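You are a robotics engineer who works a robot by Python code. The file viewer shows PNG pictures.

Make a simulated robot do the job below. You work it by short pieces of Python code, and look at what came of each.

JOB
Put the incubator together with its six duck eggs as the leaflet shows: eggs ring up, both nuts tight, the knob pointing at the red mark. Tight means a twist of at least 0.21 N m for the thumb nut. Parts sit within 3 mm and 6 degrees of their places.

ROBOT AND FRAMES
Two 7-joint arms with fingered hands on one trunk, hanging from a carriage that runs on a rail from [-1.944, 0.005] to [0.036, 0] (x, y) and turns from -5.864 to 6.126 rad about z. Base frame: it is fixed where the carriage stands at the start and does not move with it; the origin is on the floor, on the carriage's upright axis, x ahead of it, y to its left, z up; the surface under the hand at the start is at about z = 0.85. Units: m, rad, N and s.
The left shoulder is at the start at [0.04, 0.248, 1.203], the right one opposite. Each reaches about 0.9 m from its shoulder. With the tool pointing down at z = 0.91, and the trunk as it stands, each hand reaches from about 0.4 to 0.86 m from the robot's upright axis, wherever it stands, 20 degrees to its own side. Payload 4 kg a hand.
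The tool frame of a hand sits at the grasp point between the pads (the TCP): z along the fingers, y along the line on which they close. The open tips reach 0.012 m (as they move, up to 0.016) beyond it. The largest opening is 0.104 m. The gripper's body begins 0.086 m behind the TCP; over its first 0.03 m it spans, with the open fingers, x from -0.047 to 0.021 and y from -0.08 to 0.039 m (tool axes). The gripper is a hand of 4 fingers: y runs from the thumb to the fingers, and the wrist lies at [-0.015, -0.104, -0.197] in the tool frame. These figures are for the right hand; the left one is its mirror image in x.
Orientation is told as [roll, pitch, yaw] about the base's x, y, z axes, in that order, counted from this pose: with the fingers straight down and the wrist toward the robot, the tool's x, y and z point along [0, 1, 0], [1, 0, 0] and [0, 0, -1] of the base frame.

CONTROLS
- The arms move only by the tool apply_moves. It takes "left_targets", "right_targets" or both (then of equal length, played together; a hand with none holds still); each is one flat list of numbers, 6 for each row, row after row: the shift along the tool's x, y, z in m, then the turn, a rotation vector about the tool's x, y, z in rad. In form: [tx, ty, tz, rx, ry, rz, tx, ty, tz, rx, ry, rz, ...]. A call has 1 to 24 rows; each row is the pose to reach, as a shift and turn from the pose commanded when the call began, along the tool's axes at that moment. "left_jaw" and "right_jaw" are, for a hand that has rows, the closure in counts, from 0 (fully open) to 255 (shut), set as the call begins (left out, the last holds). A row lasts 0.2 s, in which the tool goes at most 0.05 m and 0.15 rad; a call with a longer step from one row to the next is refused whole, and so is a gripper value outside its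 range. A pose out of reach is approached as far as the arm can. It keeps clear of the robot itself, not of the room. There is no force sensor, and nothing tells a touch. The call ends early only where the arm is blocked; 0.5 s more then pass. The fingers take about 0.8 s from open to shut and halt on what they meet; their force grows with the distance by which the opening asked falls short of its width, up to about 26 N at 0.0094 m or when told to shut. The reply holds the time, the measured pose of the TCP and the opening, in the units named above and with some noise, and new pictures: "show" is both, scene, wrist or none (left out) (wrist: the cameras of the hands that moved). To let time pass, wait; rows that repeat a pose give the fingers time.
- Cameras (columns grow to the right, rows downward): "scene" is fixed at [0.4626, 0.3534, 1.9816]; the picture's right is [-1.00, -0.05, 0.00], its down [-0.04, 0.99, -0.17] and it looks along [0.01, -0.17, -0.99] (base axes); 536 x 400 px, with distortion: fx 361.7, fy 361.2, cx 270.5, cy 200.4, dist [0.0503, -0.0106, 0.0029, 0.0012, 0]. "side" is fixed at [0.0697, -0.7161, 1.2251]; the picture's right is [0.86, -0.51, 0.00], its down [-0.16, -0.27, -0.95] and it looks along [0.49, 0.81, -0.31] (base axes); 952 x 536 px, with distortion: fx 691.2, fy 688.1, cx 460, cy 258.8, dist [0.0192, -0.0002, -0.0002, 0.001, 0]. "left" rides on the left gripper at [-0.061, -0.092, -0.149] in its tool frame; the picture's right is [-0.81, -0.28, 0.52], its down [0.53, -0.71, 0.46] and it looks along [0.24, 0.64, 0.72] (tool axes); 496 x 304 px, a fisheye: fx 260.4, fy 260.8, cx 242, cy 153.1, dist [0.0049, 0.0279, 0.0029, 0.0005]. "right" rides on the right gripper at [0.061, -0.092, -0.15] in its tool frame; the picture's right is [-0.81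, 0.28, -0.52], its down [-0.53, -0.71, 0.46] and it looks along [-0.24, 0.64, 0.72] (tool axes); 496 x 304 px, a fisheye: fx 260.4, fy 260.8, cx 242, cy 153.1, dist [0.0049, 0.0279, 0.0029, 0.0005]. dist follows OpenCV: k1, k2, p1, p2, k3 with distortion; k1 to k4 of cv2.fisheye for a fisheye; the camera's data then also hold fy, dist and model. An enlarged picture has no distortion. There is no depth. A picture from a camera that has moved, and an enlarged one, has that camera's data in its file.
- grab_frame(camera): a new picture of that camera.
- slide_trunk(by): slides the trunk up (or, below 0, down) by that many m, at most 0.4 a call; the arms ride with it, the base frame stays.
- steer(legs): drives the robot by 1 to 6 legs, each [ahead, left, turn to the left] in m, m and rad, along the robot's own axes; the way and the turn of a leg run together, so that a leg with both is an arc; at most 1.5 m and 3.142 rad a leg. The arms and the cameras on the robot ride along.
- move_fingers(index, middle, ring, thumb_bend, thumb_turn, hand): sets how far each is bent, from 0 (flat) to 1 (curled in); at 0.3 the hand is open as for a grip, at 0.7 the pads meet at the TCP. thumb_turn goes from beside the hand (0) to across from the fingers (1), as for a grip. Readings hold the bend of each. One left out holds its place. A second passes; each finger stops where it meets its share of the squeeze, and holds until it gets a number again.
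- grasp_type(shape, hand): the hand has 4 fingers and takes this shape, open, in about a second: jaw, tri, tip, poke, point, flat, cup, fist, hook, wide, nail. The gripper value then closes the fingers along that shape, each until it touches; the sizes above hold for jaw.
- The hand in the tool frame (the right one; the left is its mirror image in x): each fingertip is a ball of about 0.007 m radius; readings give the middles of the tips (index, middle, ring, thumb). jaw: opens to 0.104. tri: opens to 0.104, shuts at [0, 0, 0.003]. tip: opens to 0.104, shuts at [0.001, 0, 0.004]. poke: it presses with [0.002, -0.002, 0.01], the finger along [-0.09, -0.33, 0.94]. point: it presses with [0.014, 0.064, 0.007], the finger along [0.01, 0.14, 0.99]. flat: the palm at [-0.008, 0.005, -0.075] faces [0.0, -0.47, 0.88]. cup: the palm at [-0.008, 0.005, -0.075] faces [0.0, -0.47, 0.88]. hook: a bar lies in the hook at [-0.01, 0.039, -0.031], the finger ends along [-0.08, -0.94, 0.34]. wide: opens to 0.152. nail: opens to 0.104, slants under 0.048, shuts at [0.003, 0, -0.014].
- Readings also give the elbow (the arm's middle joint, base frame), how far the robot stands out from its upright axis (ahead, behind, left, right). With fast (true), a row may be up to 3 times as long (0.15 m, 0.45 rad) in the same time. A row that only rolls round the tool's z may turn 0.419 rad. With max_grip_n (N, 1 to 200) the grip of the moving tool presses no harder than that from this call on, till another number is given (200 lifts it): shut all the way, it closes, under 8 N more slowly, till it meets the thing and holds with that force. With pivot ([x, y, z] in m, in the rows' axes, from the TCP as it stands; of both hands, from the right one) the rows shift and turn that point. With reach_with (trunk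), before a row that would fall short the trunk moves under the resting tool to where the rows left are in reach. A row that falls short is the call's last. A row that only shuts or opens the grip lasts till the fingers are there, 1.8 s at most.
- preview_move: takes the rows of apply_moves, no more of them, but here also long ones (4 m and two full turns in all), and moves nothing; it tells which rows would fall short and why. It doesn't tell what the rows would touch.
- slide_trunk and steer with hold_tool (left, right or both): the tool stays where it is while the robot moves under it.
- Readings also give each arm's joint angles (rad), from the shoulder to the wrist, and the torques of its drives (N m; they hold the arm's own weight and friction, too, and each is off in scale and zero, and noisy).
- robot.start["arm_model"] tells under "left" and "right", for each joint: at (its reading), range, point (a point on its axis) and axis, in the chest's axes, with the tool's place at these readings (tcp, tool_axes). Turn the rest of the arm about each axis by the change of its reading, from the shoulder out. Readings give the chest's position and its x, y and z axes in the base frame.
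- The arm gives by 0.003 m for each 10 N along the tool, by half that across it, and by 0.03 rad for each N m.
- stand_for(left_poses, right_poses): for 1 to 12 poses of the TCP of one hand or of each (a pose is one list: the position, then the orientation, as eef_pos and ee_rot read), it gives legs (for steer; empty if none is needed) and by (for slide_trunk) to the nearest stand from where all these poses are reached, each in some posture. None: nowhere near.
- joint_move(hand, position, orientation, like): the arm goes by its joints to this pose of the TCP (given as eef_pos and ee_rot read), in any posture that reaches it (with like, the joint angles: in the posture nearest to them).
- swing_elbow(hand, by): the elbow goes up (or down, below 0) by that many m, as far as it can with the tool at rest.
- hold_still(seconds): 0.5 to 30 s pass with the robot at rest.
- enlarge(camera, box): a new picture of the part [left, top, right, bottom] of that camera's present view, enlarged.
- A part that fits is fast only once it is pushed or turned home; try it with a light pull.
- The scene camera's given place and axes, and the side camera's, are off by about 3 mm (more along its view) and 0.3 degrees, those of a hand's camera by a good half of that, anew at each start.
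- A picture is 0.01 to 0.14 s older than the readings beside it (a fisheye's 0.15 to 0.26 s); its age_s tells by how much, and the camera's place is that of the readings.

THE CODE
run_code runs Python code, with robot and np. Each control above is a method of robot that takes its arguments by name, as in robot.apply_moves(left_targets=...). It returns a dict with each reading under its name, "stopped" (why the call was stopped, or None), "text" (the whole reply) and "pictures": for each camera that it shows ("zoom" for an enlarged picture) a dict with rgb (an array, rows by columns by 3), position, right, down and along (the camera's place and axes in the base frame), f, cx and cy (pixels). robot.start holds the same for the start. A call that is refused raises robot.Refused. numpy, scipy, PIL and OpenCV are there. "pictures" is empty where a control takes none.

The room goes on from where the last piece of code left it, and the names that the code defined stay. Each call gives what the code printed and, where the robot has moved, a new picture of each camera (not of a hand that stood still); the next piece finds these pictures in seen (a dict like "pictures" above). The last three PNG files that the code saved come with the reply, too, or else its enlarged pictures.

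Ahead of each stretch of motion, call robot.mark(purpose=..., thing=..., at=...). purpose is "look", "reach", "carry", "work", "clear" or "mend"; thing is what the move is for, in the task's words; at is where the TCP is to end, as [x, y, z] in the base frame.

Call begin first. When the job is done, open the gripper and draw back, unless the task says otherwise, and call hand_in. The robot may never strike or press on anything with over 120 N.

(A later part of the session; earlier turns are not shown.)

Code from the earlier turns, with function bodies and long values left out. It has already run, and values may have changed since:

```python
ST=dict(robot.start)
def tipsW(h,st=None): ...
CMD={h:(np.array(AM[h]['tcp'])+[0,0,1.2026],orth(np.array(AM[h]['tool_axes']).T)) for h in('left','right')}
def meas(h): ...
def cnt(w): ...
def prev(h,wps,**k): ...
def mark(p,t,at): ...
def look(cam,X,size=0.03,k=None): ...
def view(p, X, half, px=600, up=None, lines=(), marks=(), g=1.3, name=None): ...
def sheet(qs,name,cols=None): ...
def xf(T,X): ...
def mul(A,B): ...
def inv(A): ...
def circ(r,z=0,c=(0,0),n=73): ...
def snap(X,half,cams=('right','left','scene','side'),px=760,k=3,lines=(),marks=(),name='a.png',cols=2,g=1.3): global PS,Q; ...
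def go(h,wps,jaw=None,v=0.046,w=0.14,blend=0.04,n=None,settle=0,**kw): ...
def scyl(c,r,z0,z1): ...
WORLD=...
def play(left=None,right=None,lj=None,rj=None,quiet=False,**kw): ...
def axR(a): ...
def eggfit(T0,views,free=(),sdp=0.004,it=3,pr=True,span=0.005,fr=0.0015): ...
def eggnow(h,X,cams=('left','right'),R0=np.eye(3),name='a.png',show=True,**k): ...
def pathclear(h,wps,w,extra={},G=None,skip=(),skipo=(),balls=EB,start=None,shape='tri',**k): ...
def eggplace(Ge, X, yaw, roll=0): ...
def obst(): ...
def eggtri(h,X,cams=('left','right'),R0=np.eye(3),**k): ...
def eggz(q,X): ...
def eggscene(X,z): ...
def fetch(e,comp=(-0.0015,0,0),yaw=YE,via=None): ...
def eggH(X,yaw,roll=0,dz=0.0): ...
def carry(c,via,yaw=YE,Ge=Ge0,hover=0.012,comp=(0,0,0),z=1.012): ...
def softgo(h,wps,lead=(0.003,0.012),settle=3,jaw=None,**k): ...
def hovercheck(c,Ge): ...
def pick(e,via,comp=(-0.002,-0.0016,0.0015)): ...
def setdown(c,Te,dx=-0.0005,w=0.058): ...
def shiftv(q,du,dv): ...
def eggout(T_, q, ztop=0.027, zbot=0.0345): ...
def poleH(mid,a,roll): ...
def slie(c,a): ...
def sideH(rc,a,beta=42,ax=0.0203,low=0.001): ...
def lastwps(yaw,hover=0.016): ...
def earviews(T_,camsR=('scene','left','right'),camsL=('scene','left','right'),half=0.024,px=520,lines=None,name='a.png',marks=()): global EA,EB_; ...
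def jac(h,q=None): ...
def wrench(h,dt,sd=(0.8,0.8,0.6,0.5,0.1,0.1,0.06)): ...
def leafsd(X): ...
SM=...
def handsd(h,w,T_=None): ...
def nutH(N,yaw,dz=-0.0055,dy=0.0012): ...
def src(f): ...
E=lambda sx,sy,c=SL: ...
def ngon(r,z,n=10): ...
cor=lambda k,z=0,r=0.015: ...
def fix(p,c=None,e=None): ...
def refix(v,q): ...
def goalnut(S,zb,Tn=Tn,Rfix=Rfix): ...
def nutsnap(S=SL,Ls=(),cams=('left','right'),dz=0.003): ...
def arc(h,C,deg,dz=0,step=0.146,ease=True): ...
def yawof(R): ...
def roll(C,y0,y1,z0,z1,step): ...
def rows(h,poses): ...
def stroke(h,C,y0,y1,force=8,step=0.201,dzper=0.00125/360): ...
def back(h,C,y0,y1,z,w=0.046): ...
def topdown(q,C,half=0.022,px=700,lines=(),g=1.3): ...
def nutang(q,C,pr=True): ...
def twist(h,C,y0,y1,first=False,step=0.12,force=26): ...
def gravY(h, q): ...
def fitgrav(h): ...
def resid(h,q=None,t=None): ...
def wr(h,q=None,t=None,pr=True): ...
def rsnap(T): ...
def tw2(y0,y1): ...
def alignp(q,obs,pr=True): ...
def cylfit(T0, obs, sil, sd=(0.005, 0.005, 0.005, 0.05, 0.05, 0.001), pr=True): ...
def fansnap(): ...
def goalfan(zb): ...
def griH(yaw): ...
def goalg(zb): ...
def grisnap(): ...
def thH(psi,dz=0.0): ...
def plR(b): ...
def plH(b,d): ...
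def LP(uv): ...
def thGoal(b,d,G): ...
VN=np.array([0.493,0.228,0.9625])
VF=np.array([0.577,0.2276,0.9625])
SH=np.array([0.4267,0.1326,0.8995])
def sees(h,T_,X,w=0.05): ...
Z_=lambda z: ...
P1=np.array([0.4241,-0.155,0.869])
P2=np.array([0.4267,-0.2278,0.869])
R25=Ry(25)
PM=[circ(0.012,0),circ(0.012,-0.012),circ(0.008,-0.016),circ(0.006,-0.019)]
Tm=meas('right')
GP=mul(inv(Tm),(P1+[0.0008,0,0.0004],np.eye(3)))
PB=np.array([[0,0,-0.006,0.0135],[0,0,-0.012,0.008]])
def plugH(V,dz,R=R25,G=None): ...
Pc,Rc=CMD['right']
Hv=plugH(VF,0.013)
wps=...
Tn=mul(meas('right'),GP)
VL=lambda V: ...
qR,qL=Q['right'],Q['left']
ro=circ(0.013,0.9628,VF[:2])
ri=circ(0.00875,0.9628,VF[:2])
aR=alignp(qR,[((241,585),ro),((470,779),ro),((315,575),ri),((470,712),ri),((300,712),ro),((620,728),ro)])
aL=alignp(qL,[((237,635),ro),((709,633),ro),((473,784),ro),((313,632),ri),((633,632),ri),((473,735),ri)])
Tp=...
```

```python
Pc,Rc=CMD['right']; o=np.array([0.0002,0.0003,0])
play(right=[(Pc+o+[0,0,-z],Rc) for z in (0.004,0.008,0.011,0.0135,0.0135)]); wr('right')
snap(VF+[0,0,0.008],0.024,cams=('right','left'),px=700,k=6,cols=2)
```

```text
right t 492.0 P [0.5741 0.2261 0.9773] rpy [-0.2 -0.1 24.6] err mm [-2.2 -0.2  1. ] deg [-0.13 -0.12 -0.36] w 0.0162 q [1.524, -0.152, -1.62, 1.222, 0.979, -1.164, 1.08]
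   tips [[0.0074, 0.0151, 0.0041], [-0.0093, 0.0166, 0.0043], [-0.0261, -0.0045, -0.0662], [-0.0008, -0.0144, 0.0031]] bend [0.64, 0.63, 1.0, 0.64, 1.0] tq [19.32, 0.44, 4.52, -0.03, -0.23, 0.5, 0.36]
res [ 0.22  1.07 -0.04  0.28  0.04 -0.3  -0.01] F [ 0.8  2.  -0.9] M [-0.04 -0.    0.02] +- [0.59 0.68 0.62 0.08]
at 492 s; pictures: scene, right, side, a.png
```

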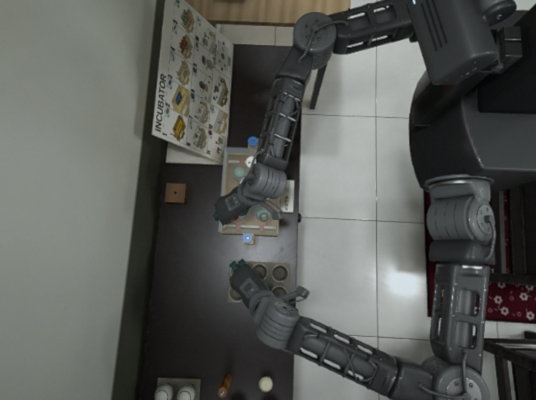

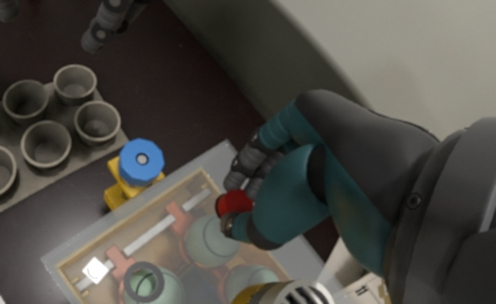

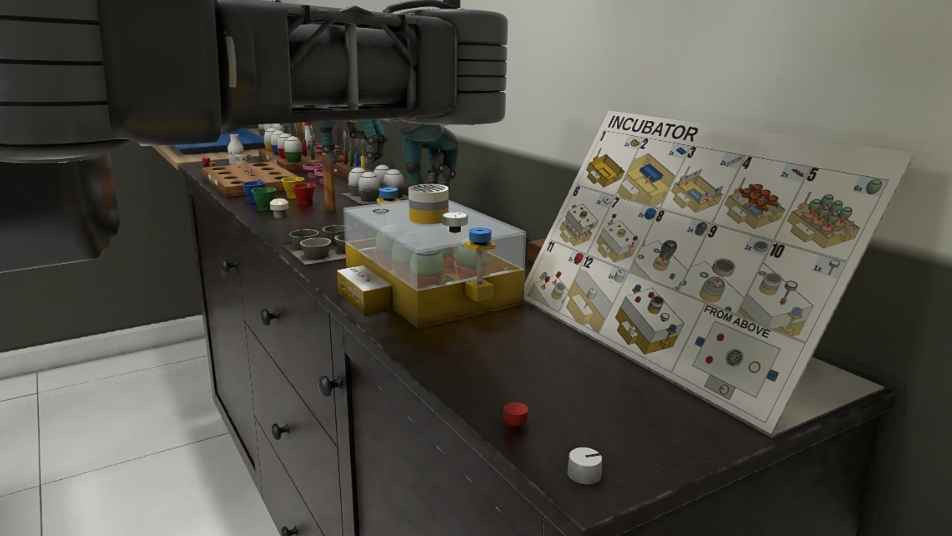

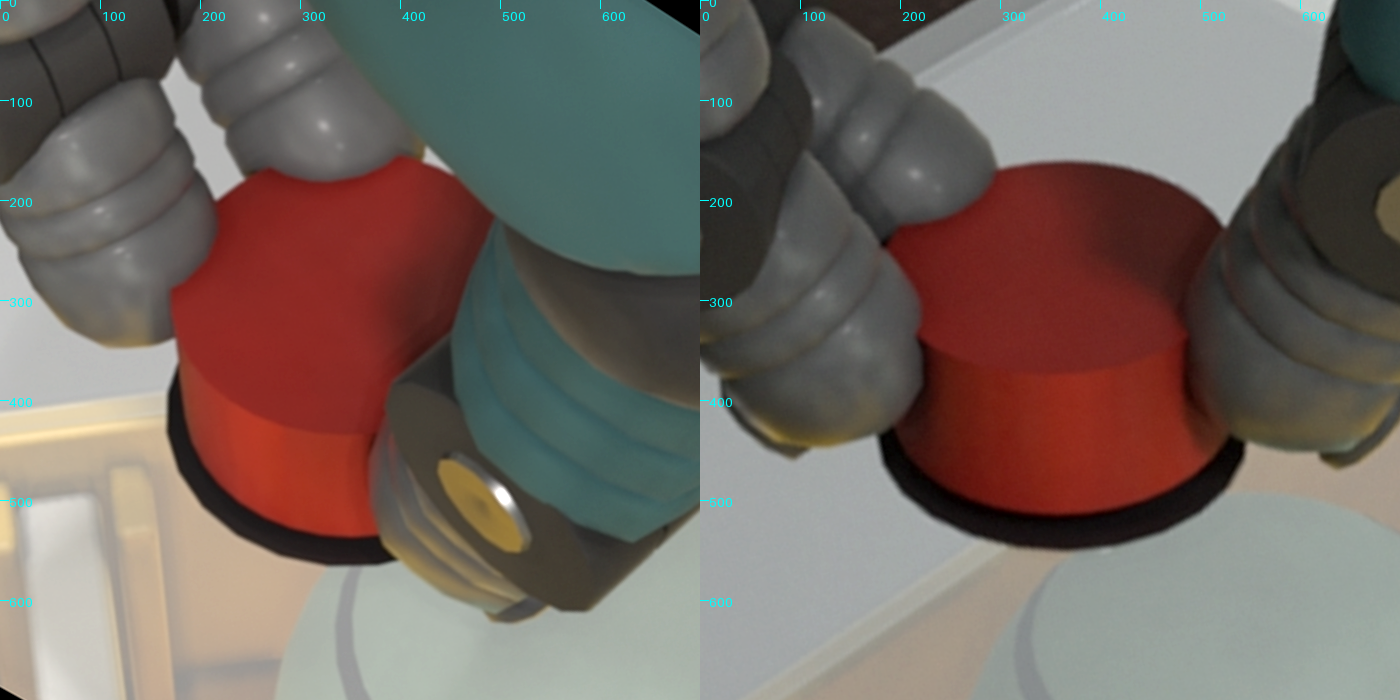

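```python
mark('work','first plug',plugH(VF,0)[0])
play(right=[(Pc+o+[0,0,-z],Rc) for z in (0.0155,0.017)],rj=cnt(0.002),max_grip_n=24,quiet=True); wr('right'); print(meas('right')[0],ST['right_width'])
snap(VF+[0,0,0.008],0.024,cams=('left',),px=600,k=6); q1=Q['left']
play(right=[(Pc+o+[0,0,-z],Rc) for z in (0.021,0.026,0.026)],quiet=True); wr('right'); print(meas('right')[0],ST['right_width'])
snap(VF+[0,0,0.008],0.024,cams=('left','right'),px=600,k=6); sheet([q1,Q['left'],Q['right']],'a.png')
```

```text
res [-1.66  0.71 -1.28 -1.23 -0.2  -0.29  0.02] F [-2.3 -0.4  3.6] M [0.04 0.02 0.1 ] +- [0.59 0.68 0.62 0.08]
[0.5755 0.2266 0.9751] 0.0144
res [-8.39  0.87 -4.66 -3.05  0.6  -0.9  -0.13] F [-3.7 -0.9 14.1] M [ 0.05 -0.14  0.05] +- [0.59 0.68 0.62 0.08]
[0.5748 0.2278 0.9737] 0.0148
at 494 s; pictures: scene, side, a.png
```

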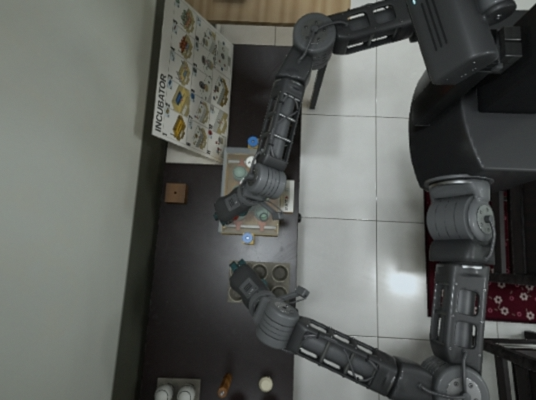

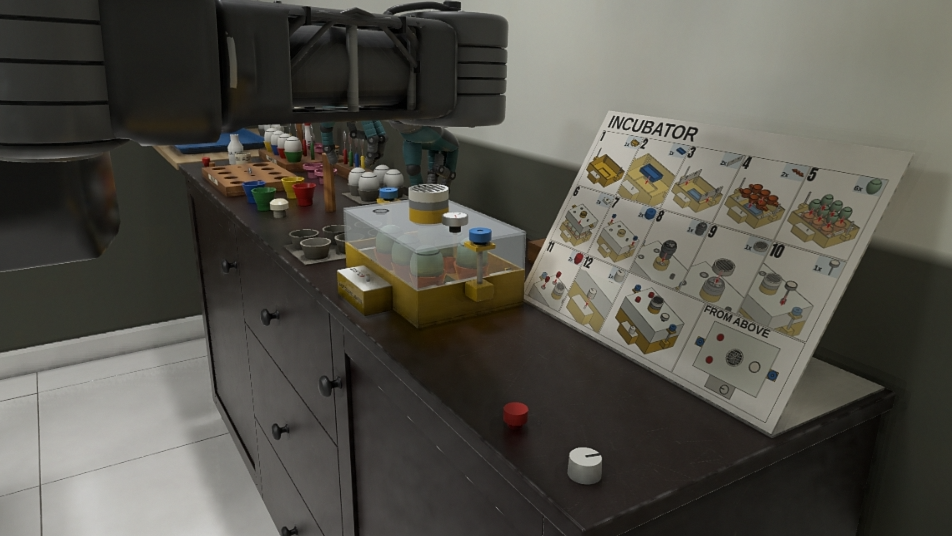

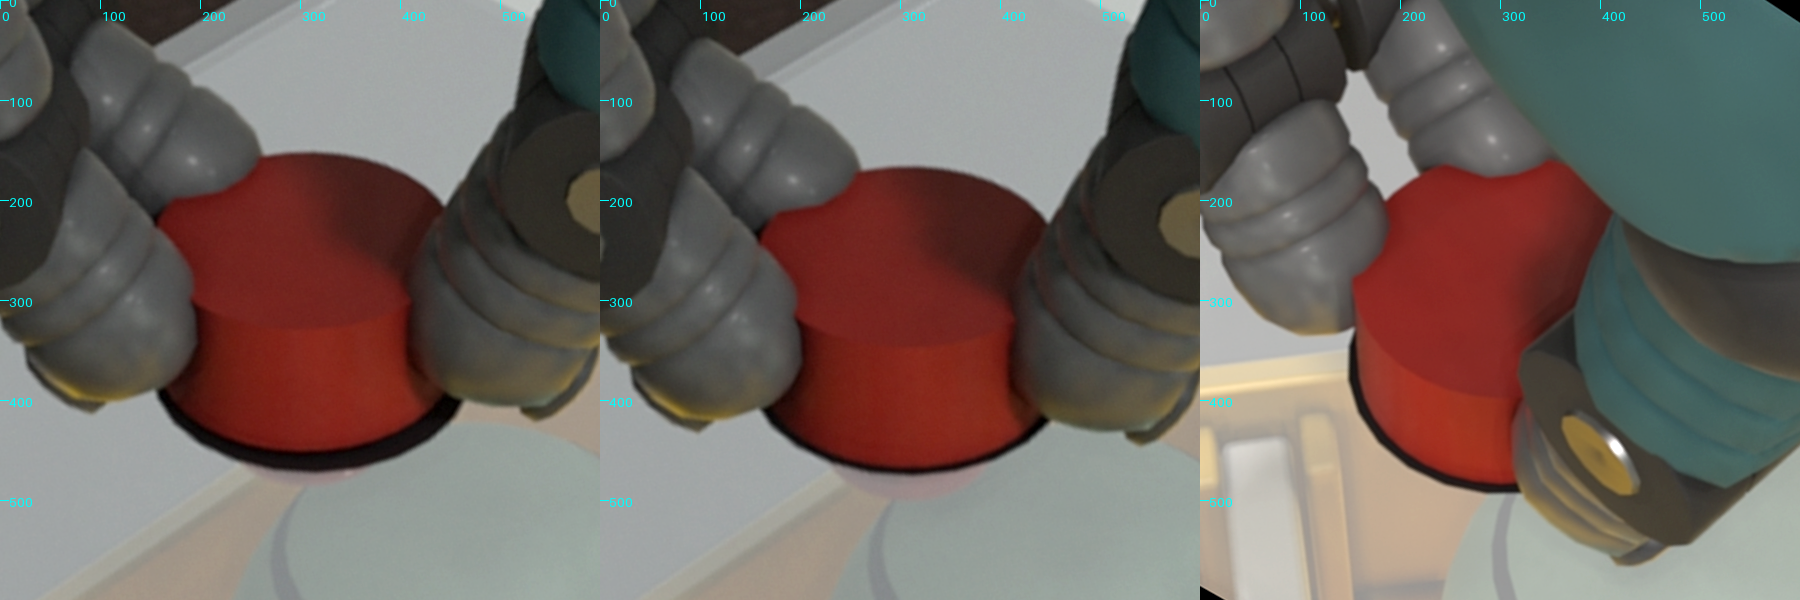

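```python
play(right=[(Pc+o+[0,0,-z],Rc) for z in (0.019,0.0125,0.0125)]); wr('right')
snap(VF+[0,0,0.008],0.024,cams=('left','right'),px=600,k=6)
```

```text
right t 494.3 P [0.5753 0.2275 0.9763] rpy [-0.2  0.  24.8] err mm [-1.   1.2 -1. ] deg [-0.21 -0.1  -0.25] w 0.0141 q [1.518, -0.152, -1.614, 1.216, 0.976, -1.166, 1.072]
   tips [[0.0085, 0.0144, 0.0044], [-0.0106, 0.0153, 0.005], [-0.0261, -0.0045, -0.0662], [0.0003, -0.0155, 0.0027]] bend [0.65, 0.64, 1.0, 0.64, 1.0] tq [21.23, 2.01, 5.33, -2.0, -0.98, 0.36, 0.33]
res [ 2.11  2.68  0.78 -1.8  -0.72 -0.44 -0.05] F [-2.4  3.  -3.3] M [-0.02 -0.05  0.04] +- [0.59 0.68 0.62 0.08]
at 494 s; pictures: scene, side, a.png
```

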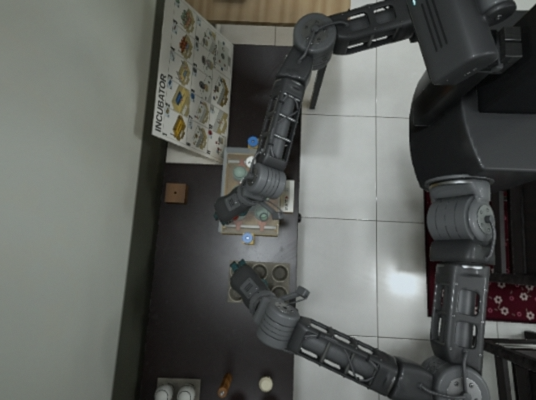

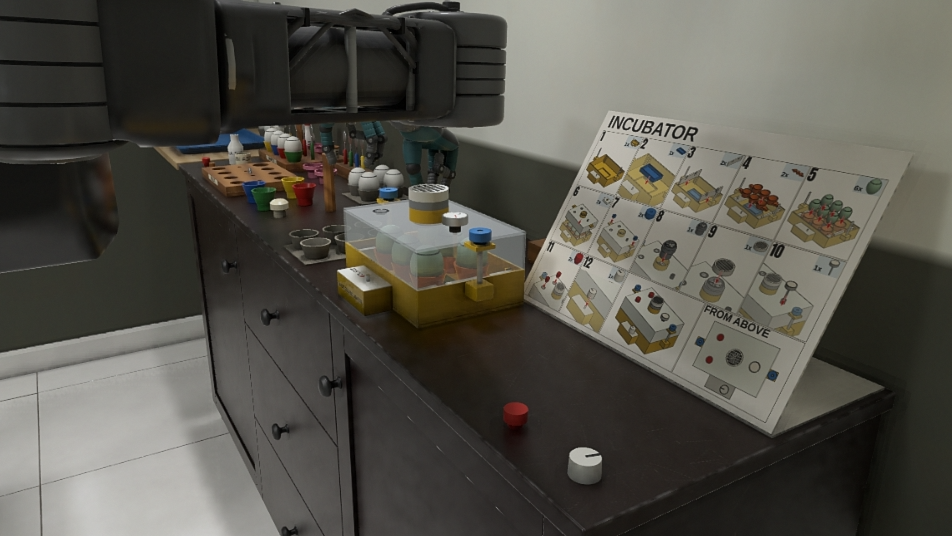

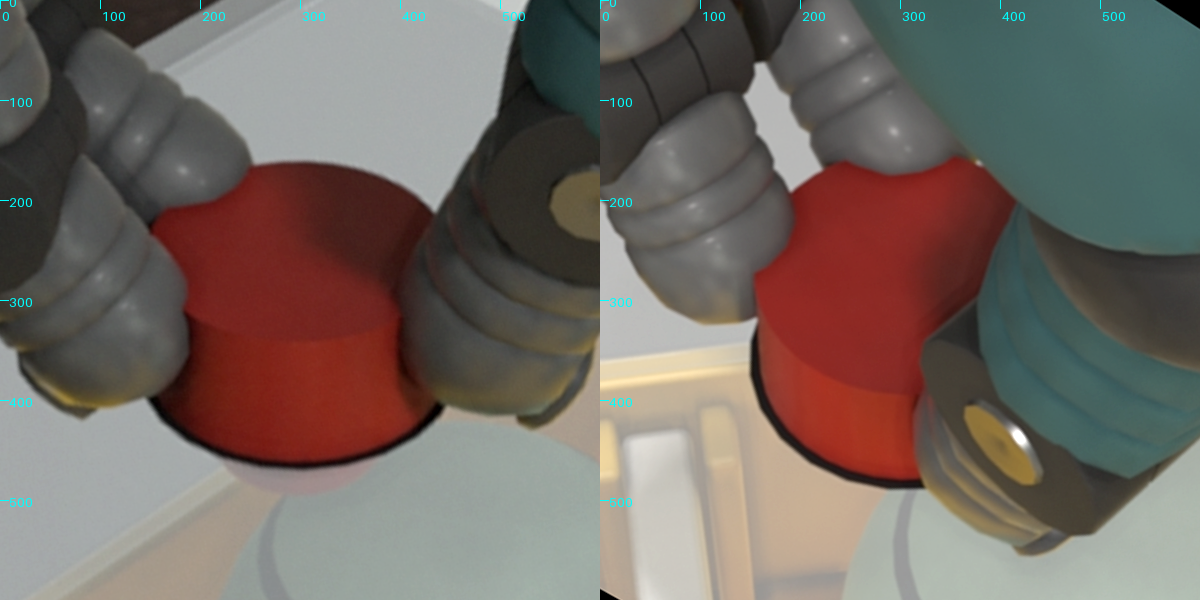

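```python
WORLD['plugF']=scyl(VF,0.012,0.9625,0.9748)
Pc,Rc=CMD['right']
G2h=(np.array([P2[0]+0.0012,P2[1]+0.0003,0.8720])-0.001*R25[:,1],R25)
mark('clear','first plug',Pc+[0,0,0.05])
play(right=[(Pc+[0,0,-0.001],Rc),(Pc+[0,0,0.002],Rc),(Pc+[0,0,0.02],Rc)],rj=cnt(0.038),quiet=True)
wps=[(Pc+[0,-0.005,0.075],Rc),(np.array([0.48,-0.04,1.045]),Rc),(G2h[0]+[0.003,0.006,0.06],R25),(G2h[0]+[0,0,0.03],R25),G2h]
pathclear('right',wps,0.038,extra=SM,blend=0.025); prev('right',wps,blend=0.025)
mark('reach','second plug',G2h[0])
go('right',wps,blend=0.025,settle=2)
snap(P2-[0,0,0.004],0.035,cams=('right','side','scene'),px=600,k=5,lines=[l+P2 for l in PM],marks=tipsW('right'),cols=3)
```

```text
clear hand (5.8, 'plug2', 61) load None of 62
15 every row is in reach
right fingertips at the last pose, as now bent (base frame): [[0.446, -0.209, 0.868], [0.453, -0.225, 0.868], [0.43, -0.253, 0.927], [0.401, -0.239, 0.869]]
right t 499.8 P [ 0.4241 -0.228   0.8727] rpy [-0.2 -0.1 24.8] err mm [-2.9 -0.1  0.7] deg [-0.16 -0.2  -0.25] w 0.0385 q [1.234, 1.41, -1.728, 2.412, 0.644, -0.815, 0.899]
   tips [[0.0095, 0.0257, 0.0039], [-0.0086, 0.0257, 0.0046], [-0.025, -0.0069, -0.0547], [-0.0004, -0.0274, 0.003]] bend [0.55, 0.56, 0.95, 0.55, 1.0] tq [9.17, 2.56, 3.2, 3.87, -0.11, 0.6, 0.42]
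at 500 s; pictures: scene, right, side, a.png
```

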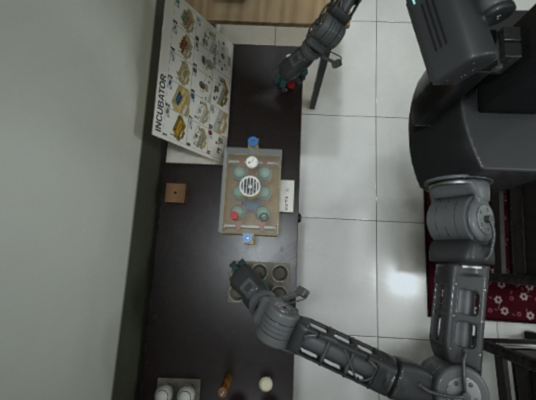

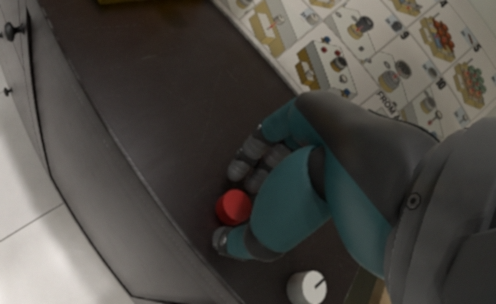

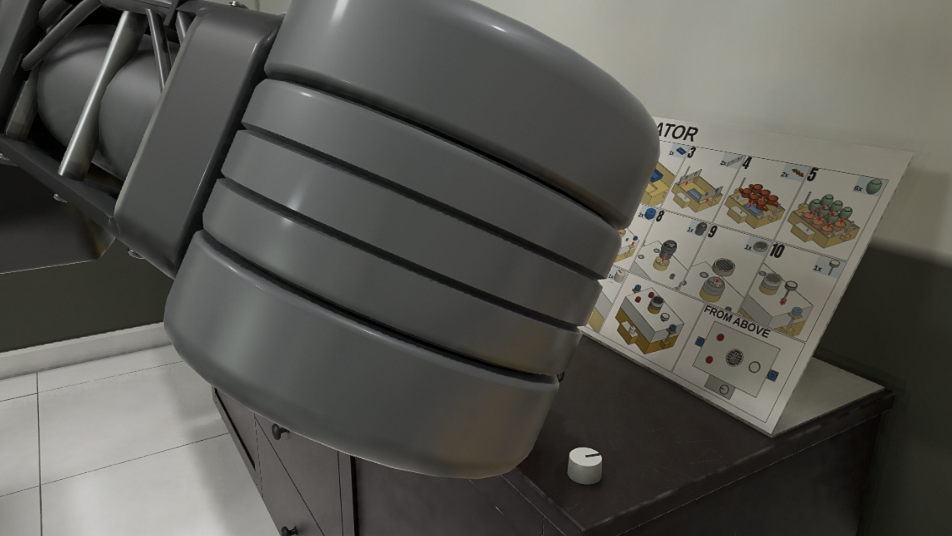

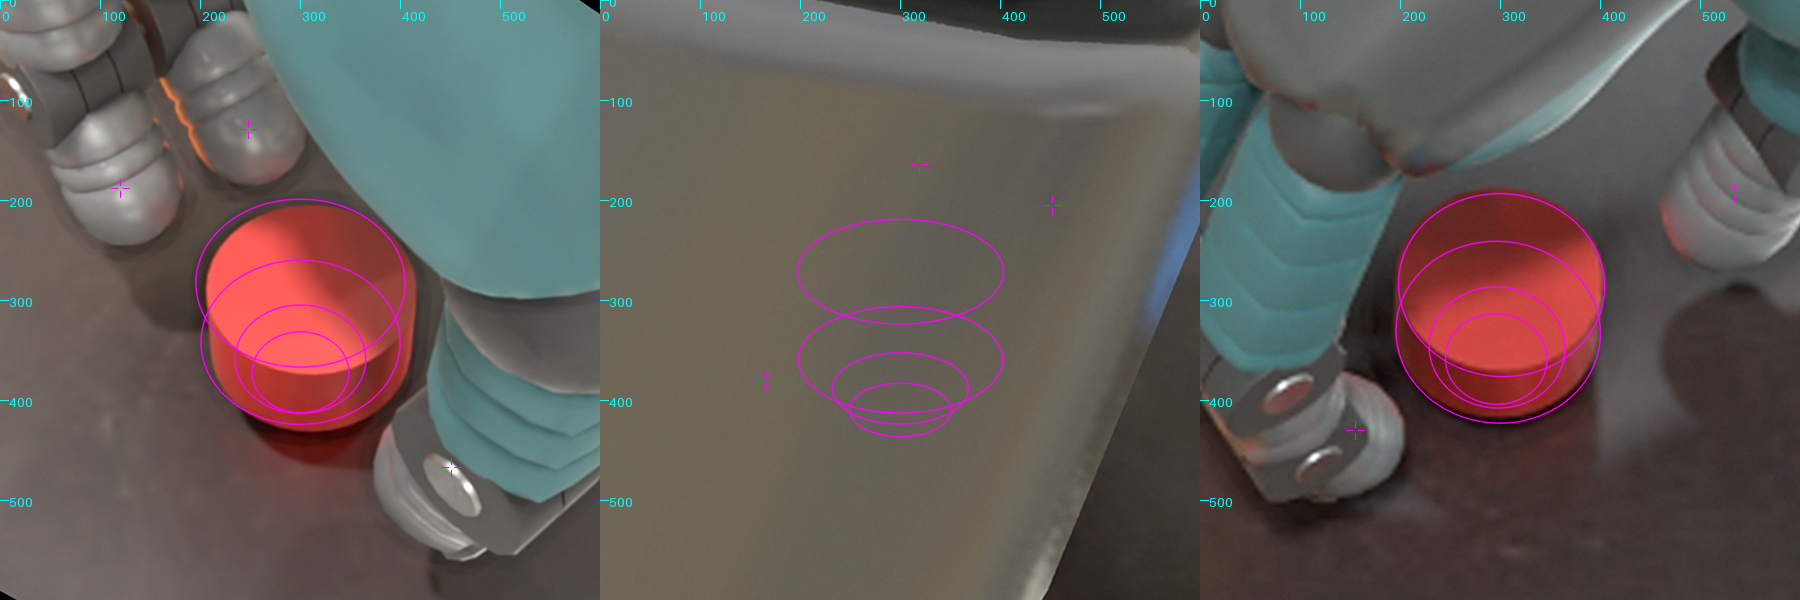

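```python
Pc,Rc=CMD['right']; N_=(Pc+[0.0008,0.0,-0.0004],Rc)
play(right=[N_,N_,N_,N_],rj=cnt(0.002),max_grip_n=14); wr('right'); print(ST['right_elbow'])
snap(P2-[0,0,0.004],0.035,cams=('right','scene'),px=600,k=5,lines=[l+P2 for l in PM],marks=tipsW('right'),cols=3)
SM.pop('plug2',None)
GP=(np.array([0,0.003,0.0]),GP[1])
Pc,Rc=CMD['right']; Hv=plugH(VN,0.013)
wps=[(Pc+[0,0.003,0.06],Rc),(np.array([0.455,-0.06,1.045]),Rc),(np.array([0.49,0.19,1.06]),Rc),(Hv[0]+[0,0,0.035],Rc),Hv]
pathclear('right',wps,0.018,extra={**SM,'L':handsd('left',0.05)},G=GP,balls=PB,skip=('table',),skipo=('table',),blend=0.03); prev('right',wps+[plugH(VN,0)],blend=0.03)
```

```text
right t 501.7 P [ 0.4258 -0.2272  0.872 ] rpy [-0.2 -0.1 24.8] err mm [-2.   0.7  0.4] deg [-0.16 -0.2  -0.25] w 0.0142 q [1.236, 1.408, -1.726, 2.409, 0.648, -0.817, 0.899]
   tips [[0.0092, 0.0139, 0.0048], [-0.0093, 0.0137, 0.0034], [-0.025, -0.0057, -0.0605], [0.0001, -0.0184, 0.0029]] bend [0.65, 0.64, 0.99, 0.63, 1.0] tq [8.56, 2.68, 2.99, 3.64, -0.1, 0.66, 0.3]
res [ 0.54 -0.41 -0.18 -0.35 -0.02 -0.23 -0.07] F [-0.3  0.3  0.6] M [ 0.05 -0.03 -0.03] +- [0.78 0.66 0.95 0.09]
[0.1463, -0.5645, 1.1768]
clear hand (13.2, 'lid', 60) load (5.3, 'lid', 60) of 61
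15 every row is in reach
right fingertips at the last pose, as now bent (base frame): [[0.498, 0.241, 0.97], [0.507, 0.225, 0.97], [0.494, 0.202, 1.035], [0.474, 0.219, 0.971]]
at 502 s; pictures: scene, right, side, a.png
```

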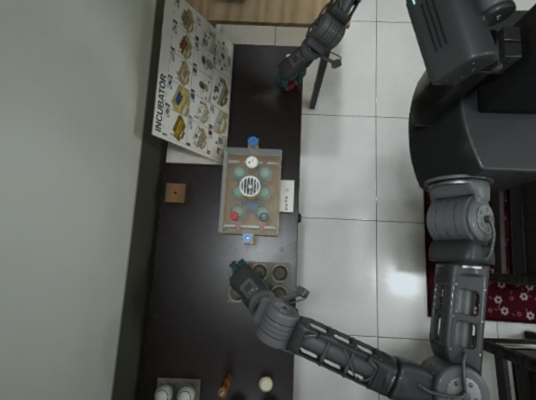

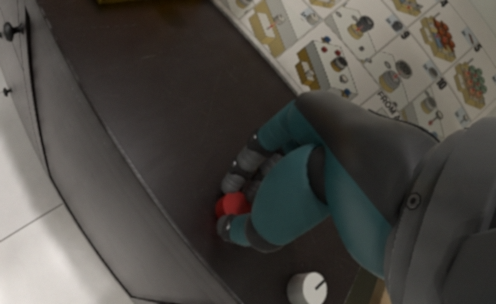

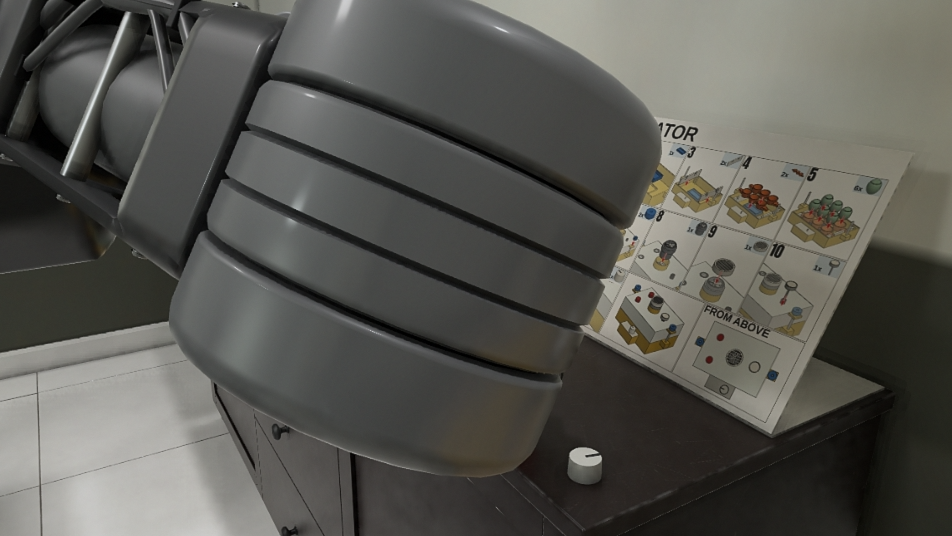

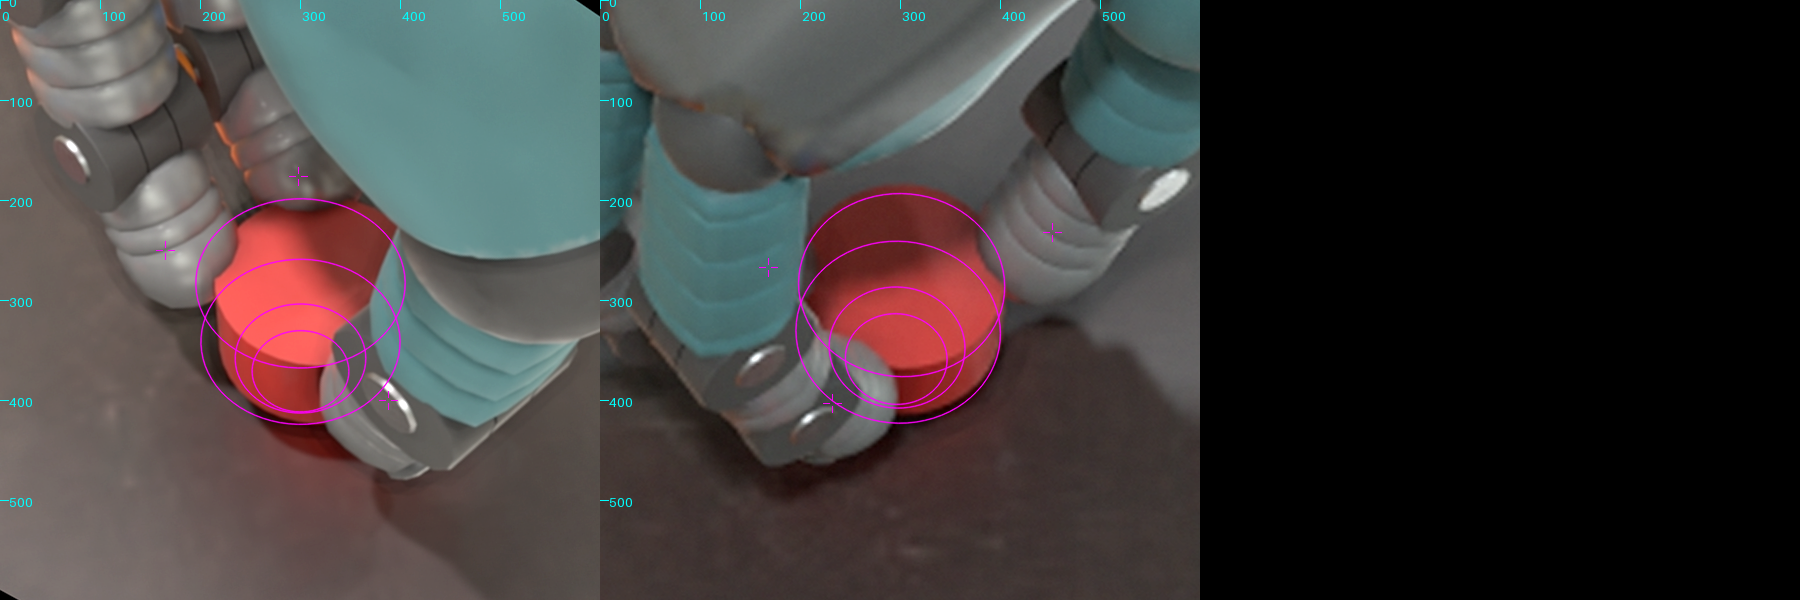

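```python
mark('carry','second plug',plugH(VN,0)[0])
Hv=(Hv[0]+[0.002,0.0008,0.001],Hv[1]); wps[-1]=Hv; wps[-2]=(Hv[0]+[0,0,0.035],Rc)
softgo('right',wps,lead=(0.003,0.012),settle=2,blend=0.03); wr('right')
Tn=mul(meas('right'),GP)
snap(VN+[0,0,0.012],0.024,cams=('right','left','side'),px=800,k=6,cols=2)
qR,qL,qS=Q['right'],Q['left'],Q['side']
```

```text
right t 505.6 P [0.4913 0.2286 0.9893] rpy [-0.2 -0.1 24.8] err mm [-1.   1.1  0.5] deg [-0.16 -0.2  -0.25] w 0.017 q [1.569, -0.115, -1.63, 1.51, 0.949, -1.3, 1.3]
   tips [[0.0081, 0.0126, 0.005], [-0.0093, 0.0137, 0.0034], [-0.0259, -0.0038, -0.0668], [0.0001, -0.0184, 0.0029]] bend [0.66, 0.65, 1.0, 0.62, 1.0] tq [17.6, 0.63, 5.31, 0.13, -0.34, 0.41, 0.35]
res [-0.01  0.89  0.26  0.9   0.04 -0.25 -0.02] F [ 1.2  2.1 -1.5] M [-0.06  0.03 -0.01] +- [0.53 0.69 0.6  0.08]
at 506 s; pictures: scene, right, side, a.png
```

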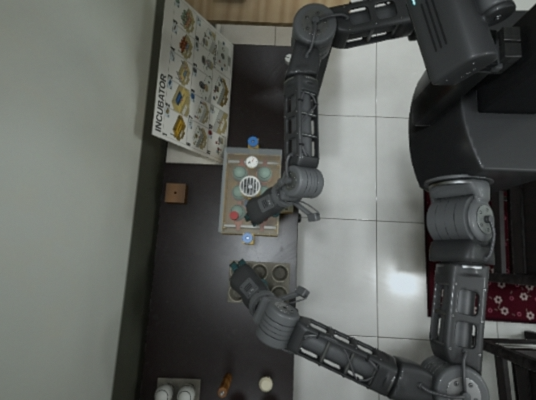

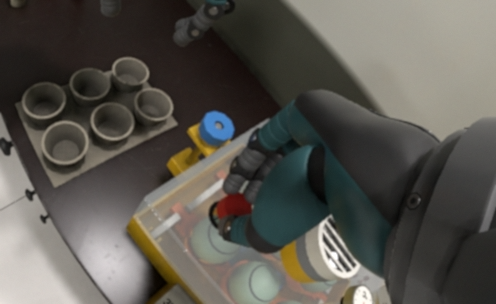

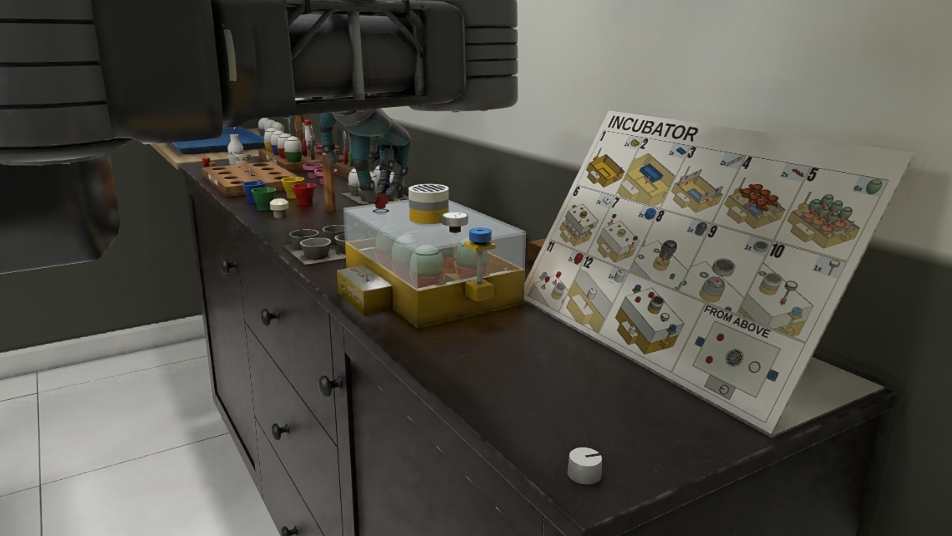

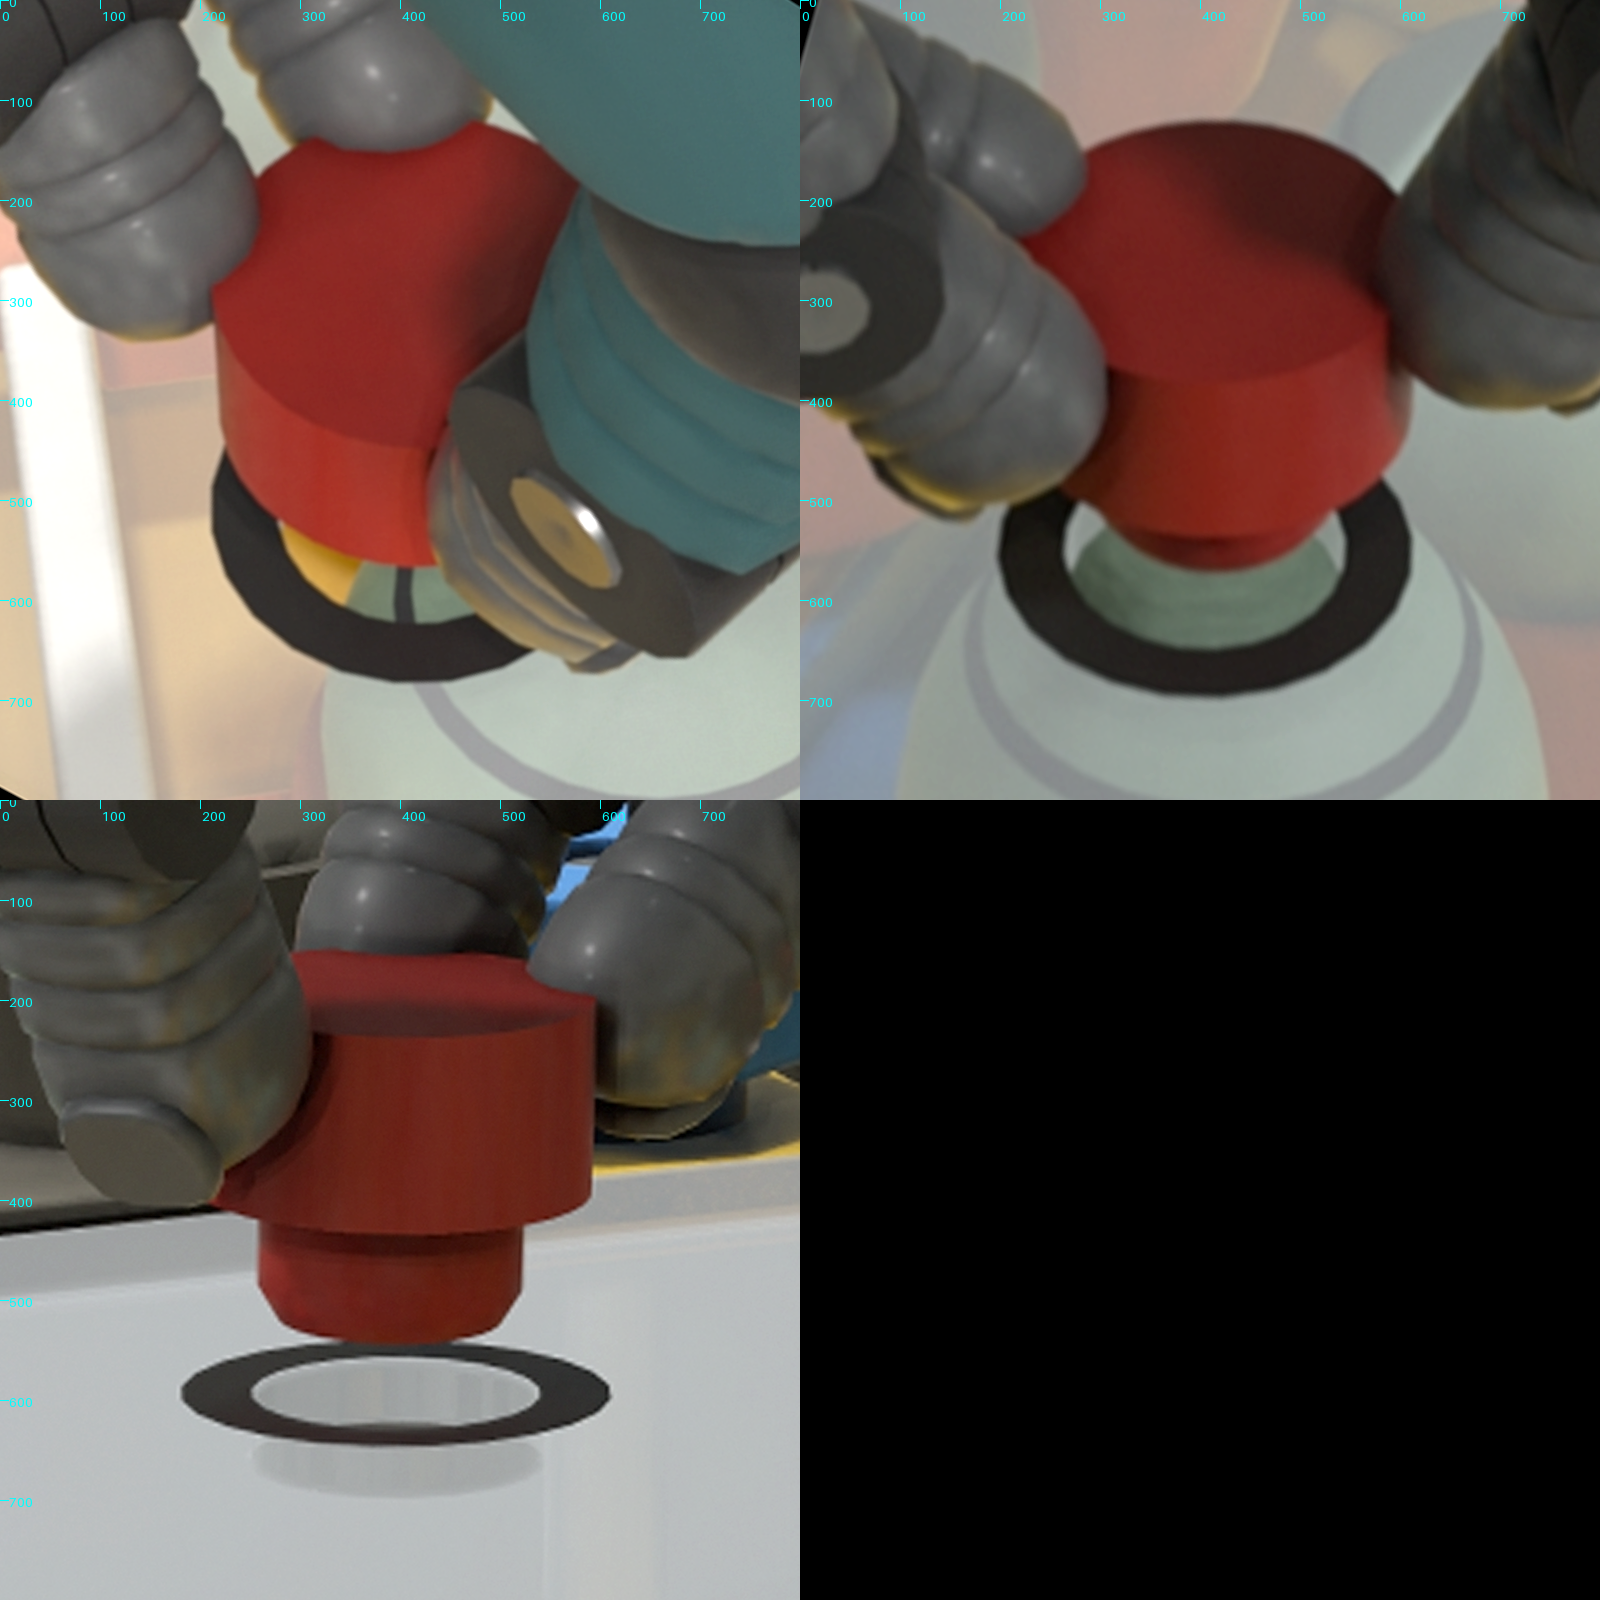

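```python
Pc,Rc=CMD['right']; o=np.array([0.0002,0.0,0])
play(right=[(Pc+o+[0,0,-z],Rc) for z in (0.004,0.008,0.011,0.012)],quiet=True); w_=wr('right'); print(meas('right')[0])
if w_[2]<4:
    mark('work','second plug',plugH(VN,0)[0])
    play(right=[(Pc+o+[0,0,-z],Rc) for z in (0.0135,0.016,0.020,0.0245,0.0245)],rj=cnt(0.002),max_grip_n=24); wr('right')
snap(VN+[0,0,0.008],0.024,cams=('left','side'),px=700,k=6)
```

```text
res [ 0.15  1.37 -1.   -1.04 -0.04 -0.91 -0.12] F [-0.6  3.4  0.6] M [0.06 0.02 0.07] +- [0.53 0.69 0.6  0.08]
[0.4924 0.2292 0.976 ]
right t 508.0 P [0.4939 0.2271 0.9746] rpy [ 0.2 -0.6 24.6] err mm [ 1.4 -0.4 10.3] deg [ 0.42 -0.5  -0.42] w 0.0139 q [1.491, -0.108, -1.606, 1.51, 0.869, -1.318, 1.286]
   tips [[0.0089, 0.0095, 0.0027], [-0.0071, 0.0128, 0.0032], [-0.0259, -0.0037, -0.0648], [0.0001, -0.0184, 0.0029]] bend [0.68, 0.66, 1.0, 0.61, 1.0] tq [7.74, 0.41, -1.37, -2.84, 0.96, -0.31, 0.05]
res [-9.74  1.28 -6.42 -3.23  1.34 -0.99 -0.32] F [-2.8  0.1 17.2] M [ 0.08 -0.21 -0.09] +- [0.53 0.69 0.6  0.08]
at 508 s; pictures: scene, right, side, a.png
```

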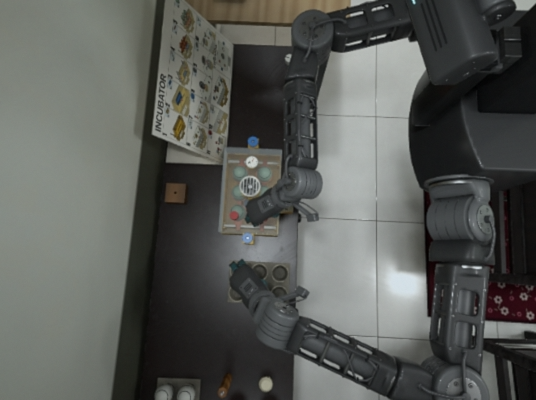

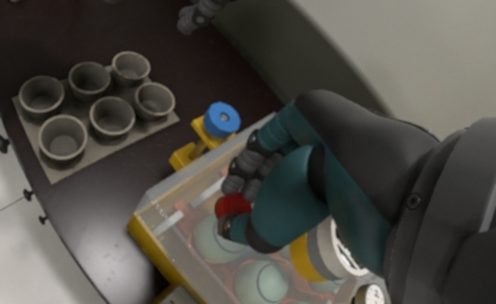

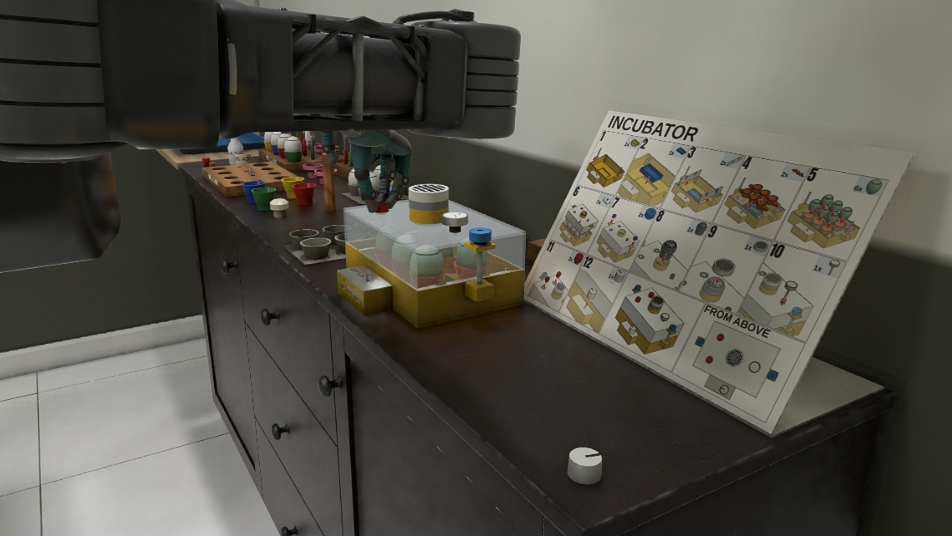

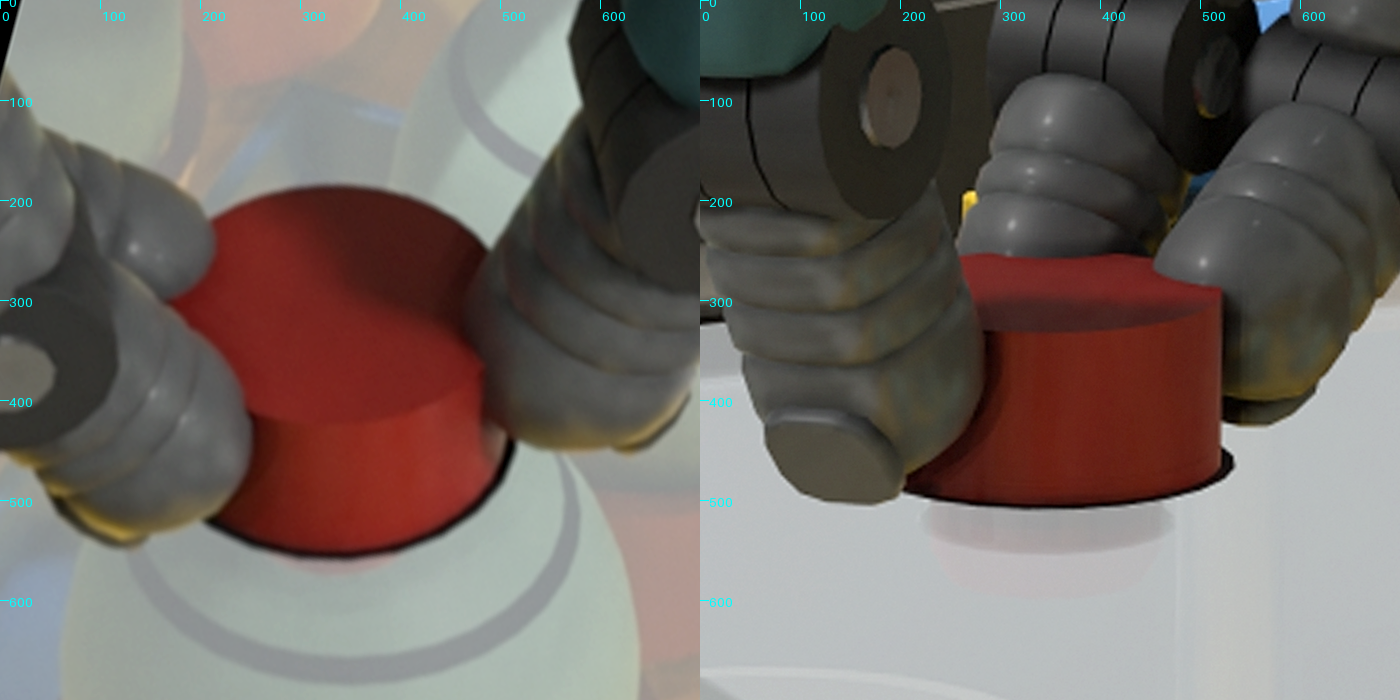

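```python
play(right=[(Pc+o+[0,0,-z],Rc) for z in (0.016,0.009,0.009)]); wr('right')
snap(VN+[0,0,0.008],0.024,cams=('side',),px=600,k=6); q1=Q['side']
KN=np.array([0.4351,-0.3226,0.868])
qK1=view(look('side',KN-[0,0,0.008],0.03),KN-[0,0,0.008],0.022,600)
qK2=view(look('scene',KN,0.03),KN,0.022,600)
qs1=view(look('side',SH,0.04),SH-[0,0,0.004],0.022,600)
qs2=view(look('left',SH,0.04,5),SH-[0,-0.008,0.004],0.03,600)
qs3=view(look('scene',SH,0.05),SH-[0,-0.008,0.004],0.035,600)
sheet([q1,qK1,qK2,qs1,qs2,qs3],'a.png',3)
```

```text
right t 508.7 P [0.4926 0.2277 0.9762] rpy [-0.2 -0.1 24.7] err mm [ 0.1  0.2 -3.6] deg [-0.16 -0.2  -0.31] w 0.0126 q [1.494, -0.112, -1.597, 1.504, 0.881, -1.328, 1.272]
   tips [[0.0085, 0.0103, 0.0035], [-0.0065, 0.0139, 0.0041], [-0.0259, -0.0037, -0.0648], [0.0004, -0.0174, 0.003]] bend [0.67, 0.65, 1.0, 0.61, 1.0] tq [19.1, 0.37, 5.5, 0.52, -0.65, -0.19, 0.26]
res [ 1.61  1.21  0.46  0.13 -0.27 -0.87 -0.12] F [ 0.8  4.4 -3.6] M [0.04 0.09 0.06] +- [0.53 0.68 0.6  0.08]
at 509 s; pictures: scene, side, a.png
```

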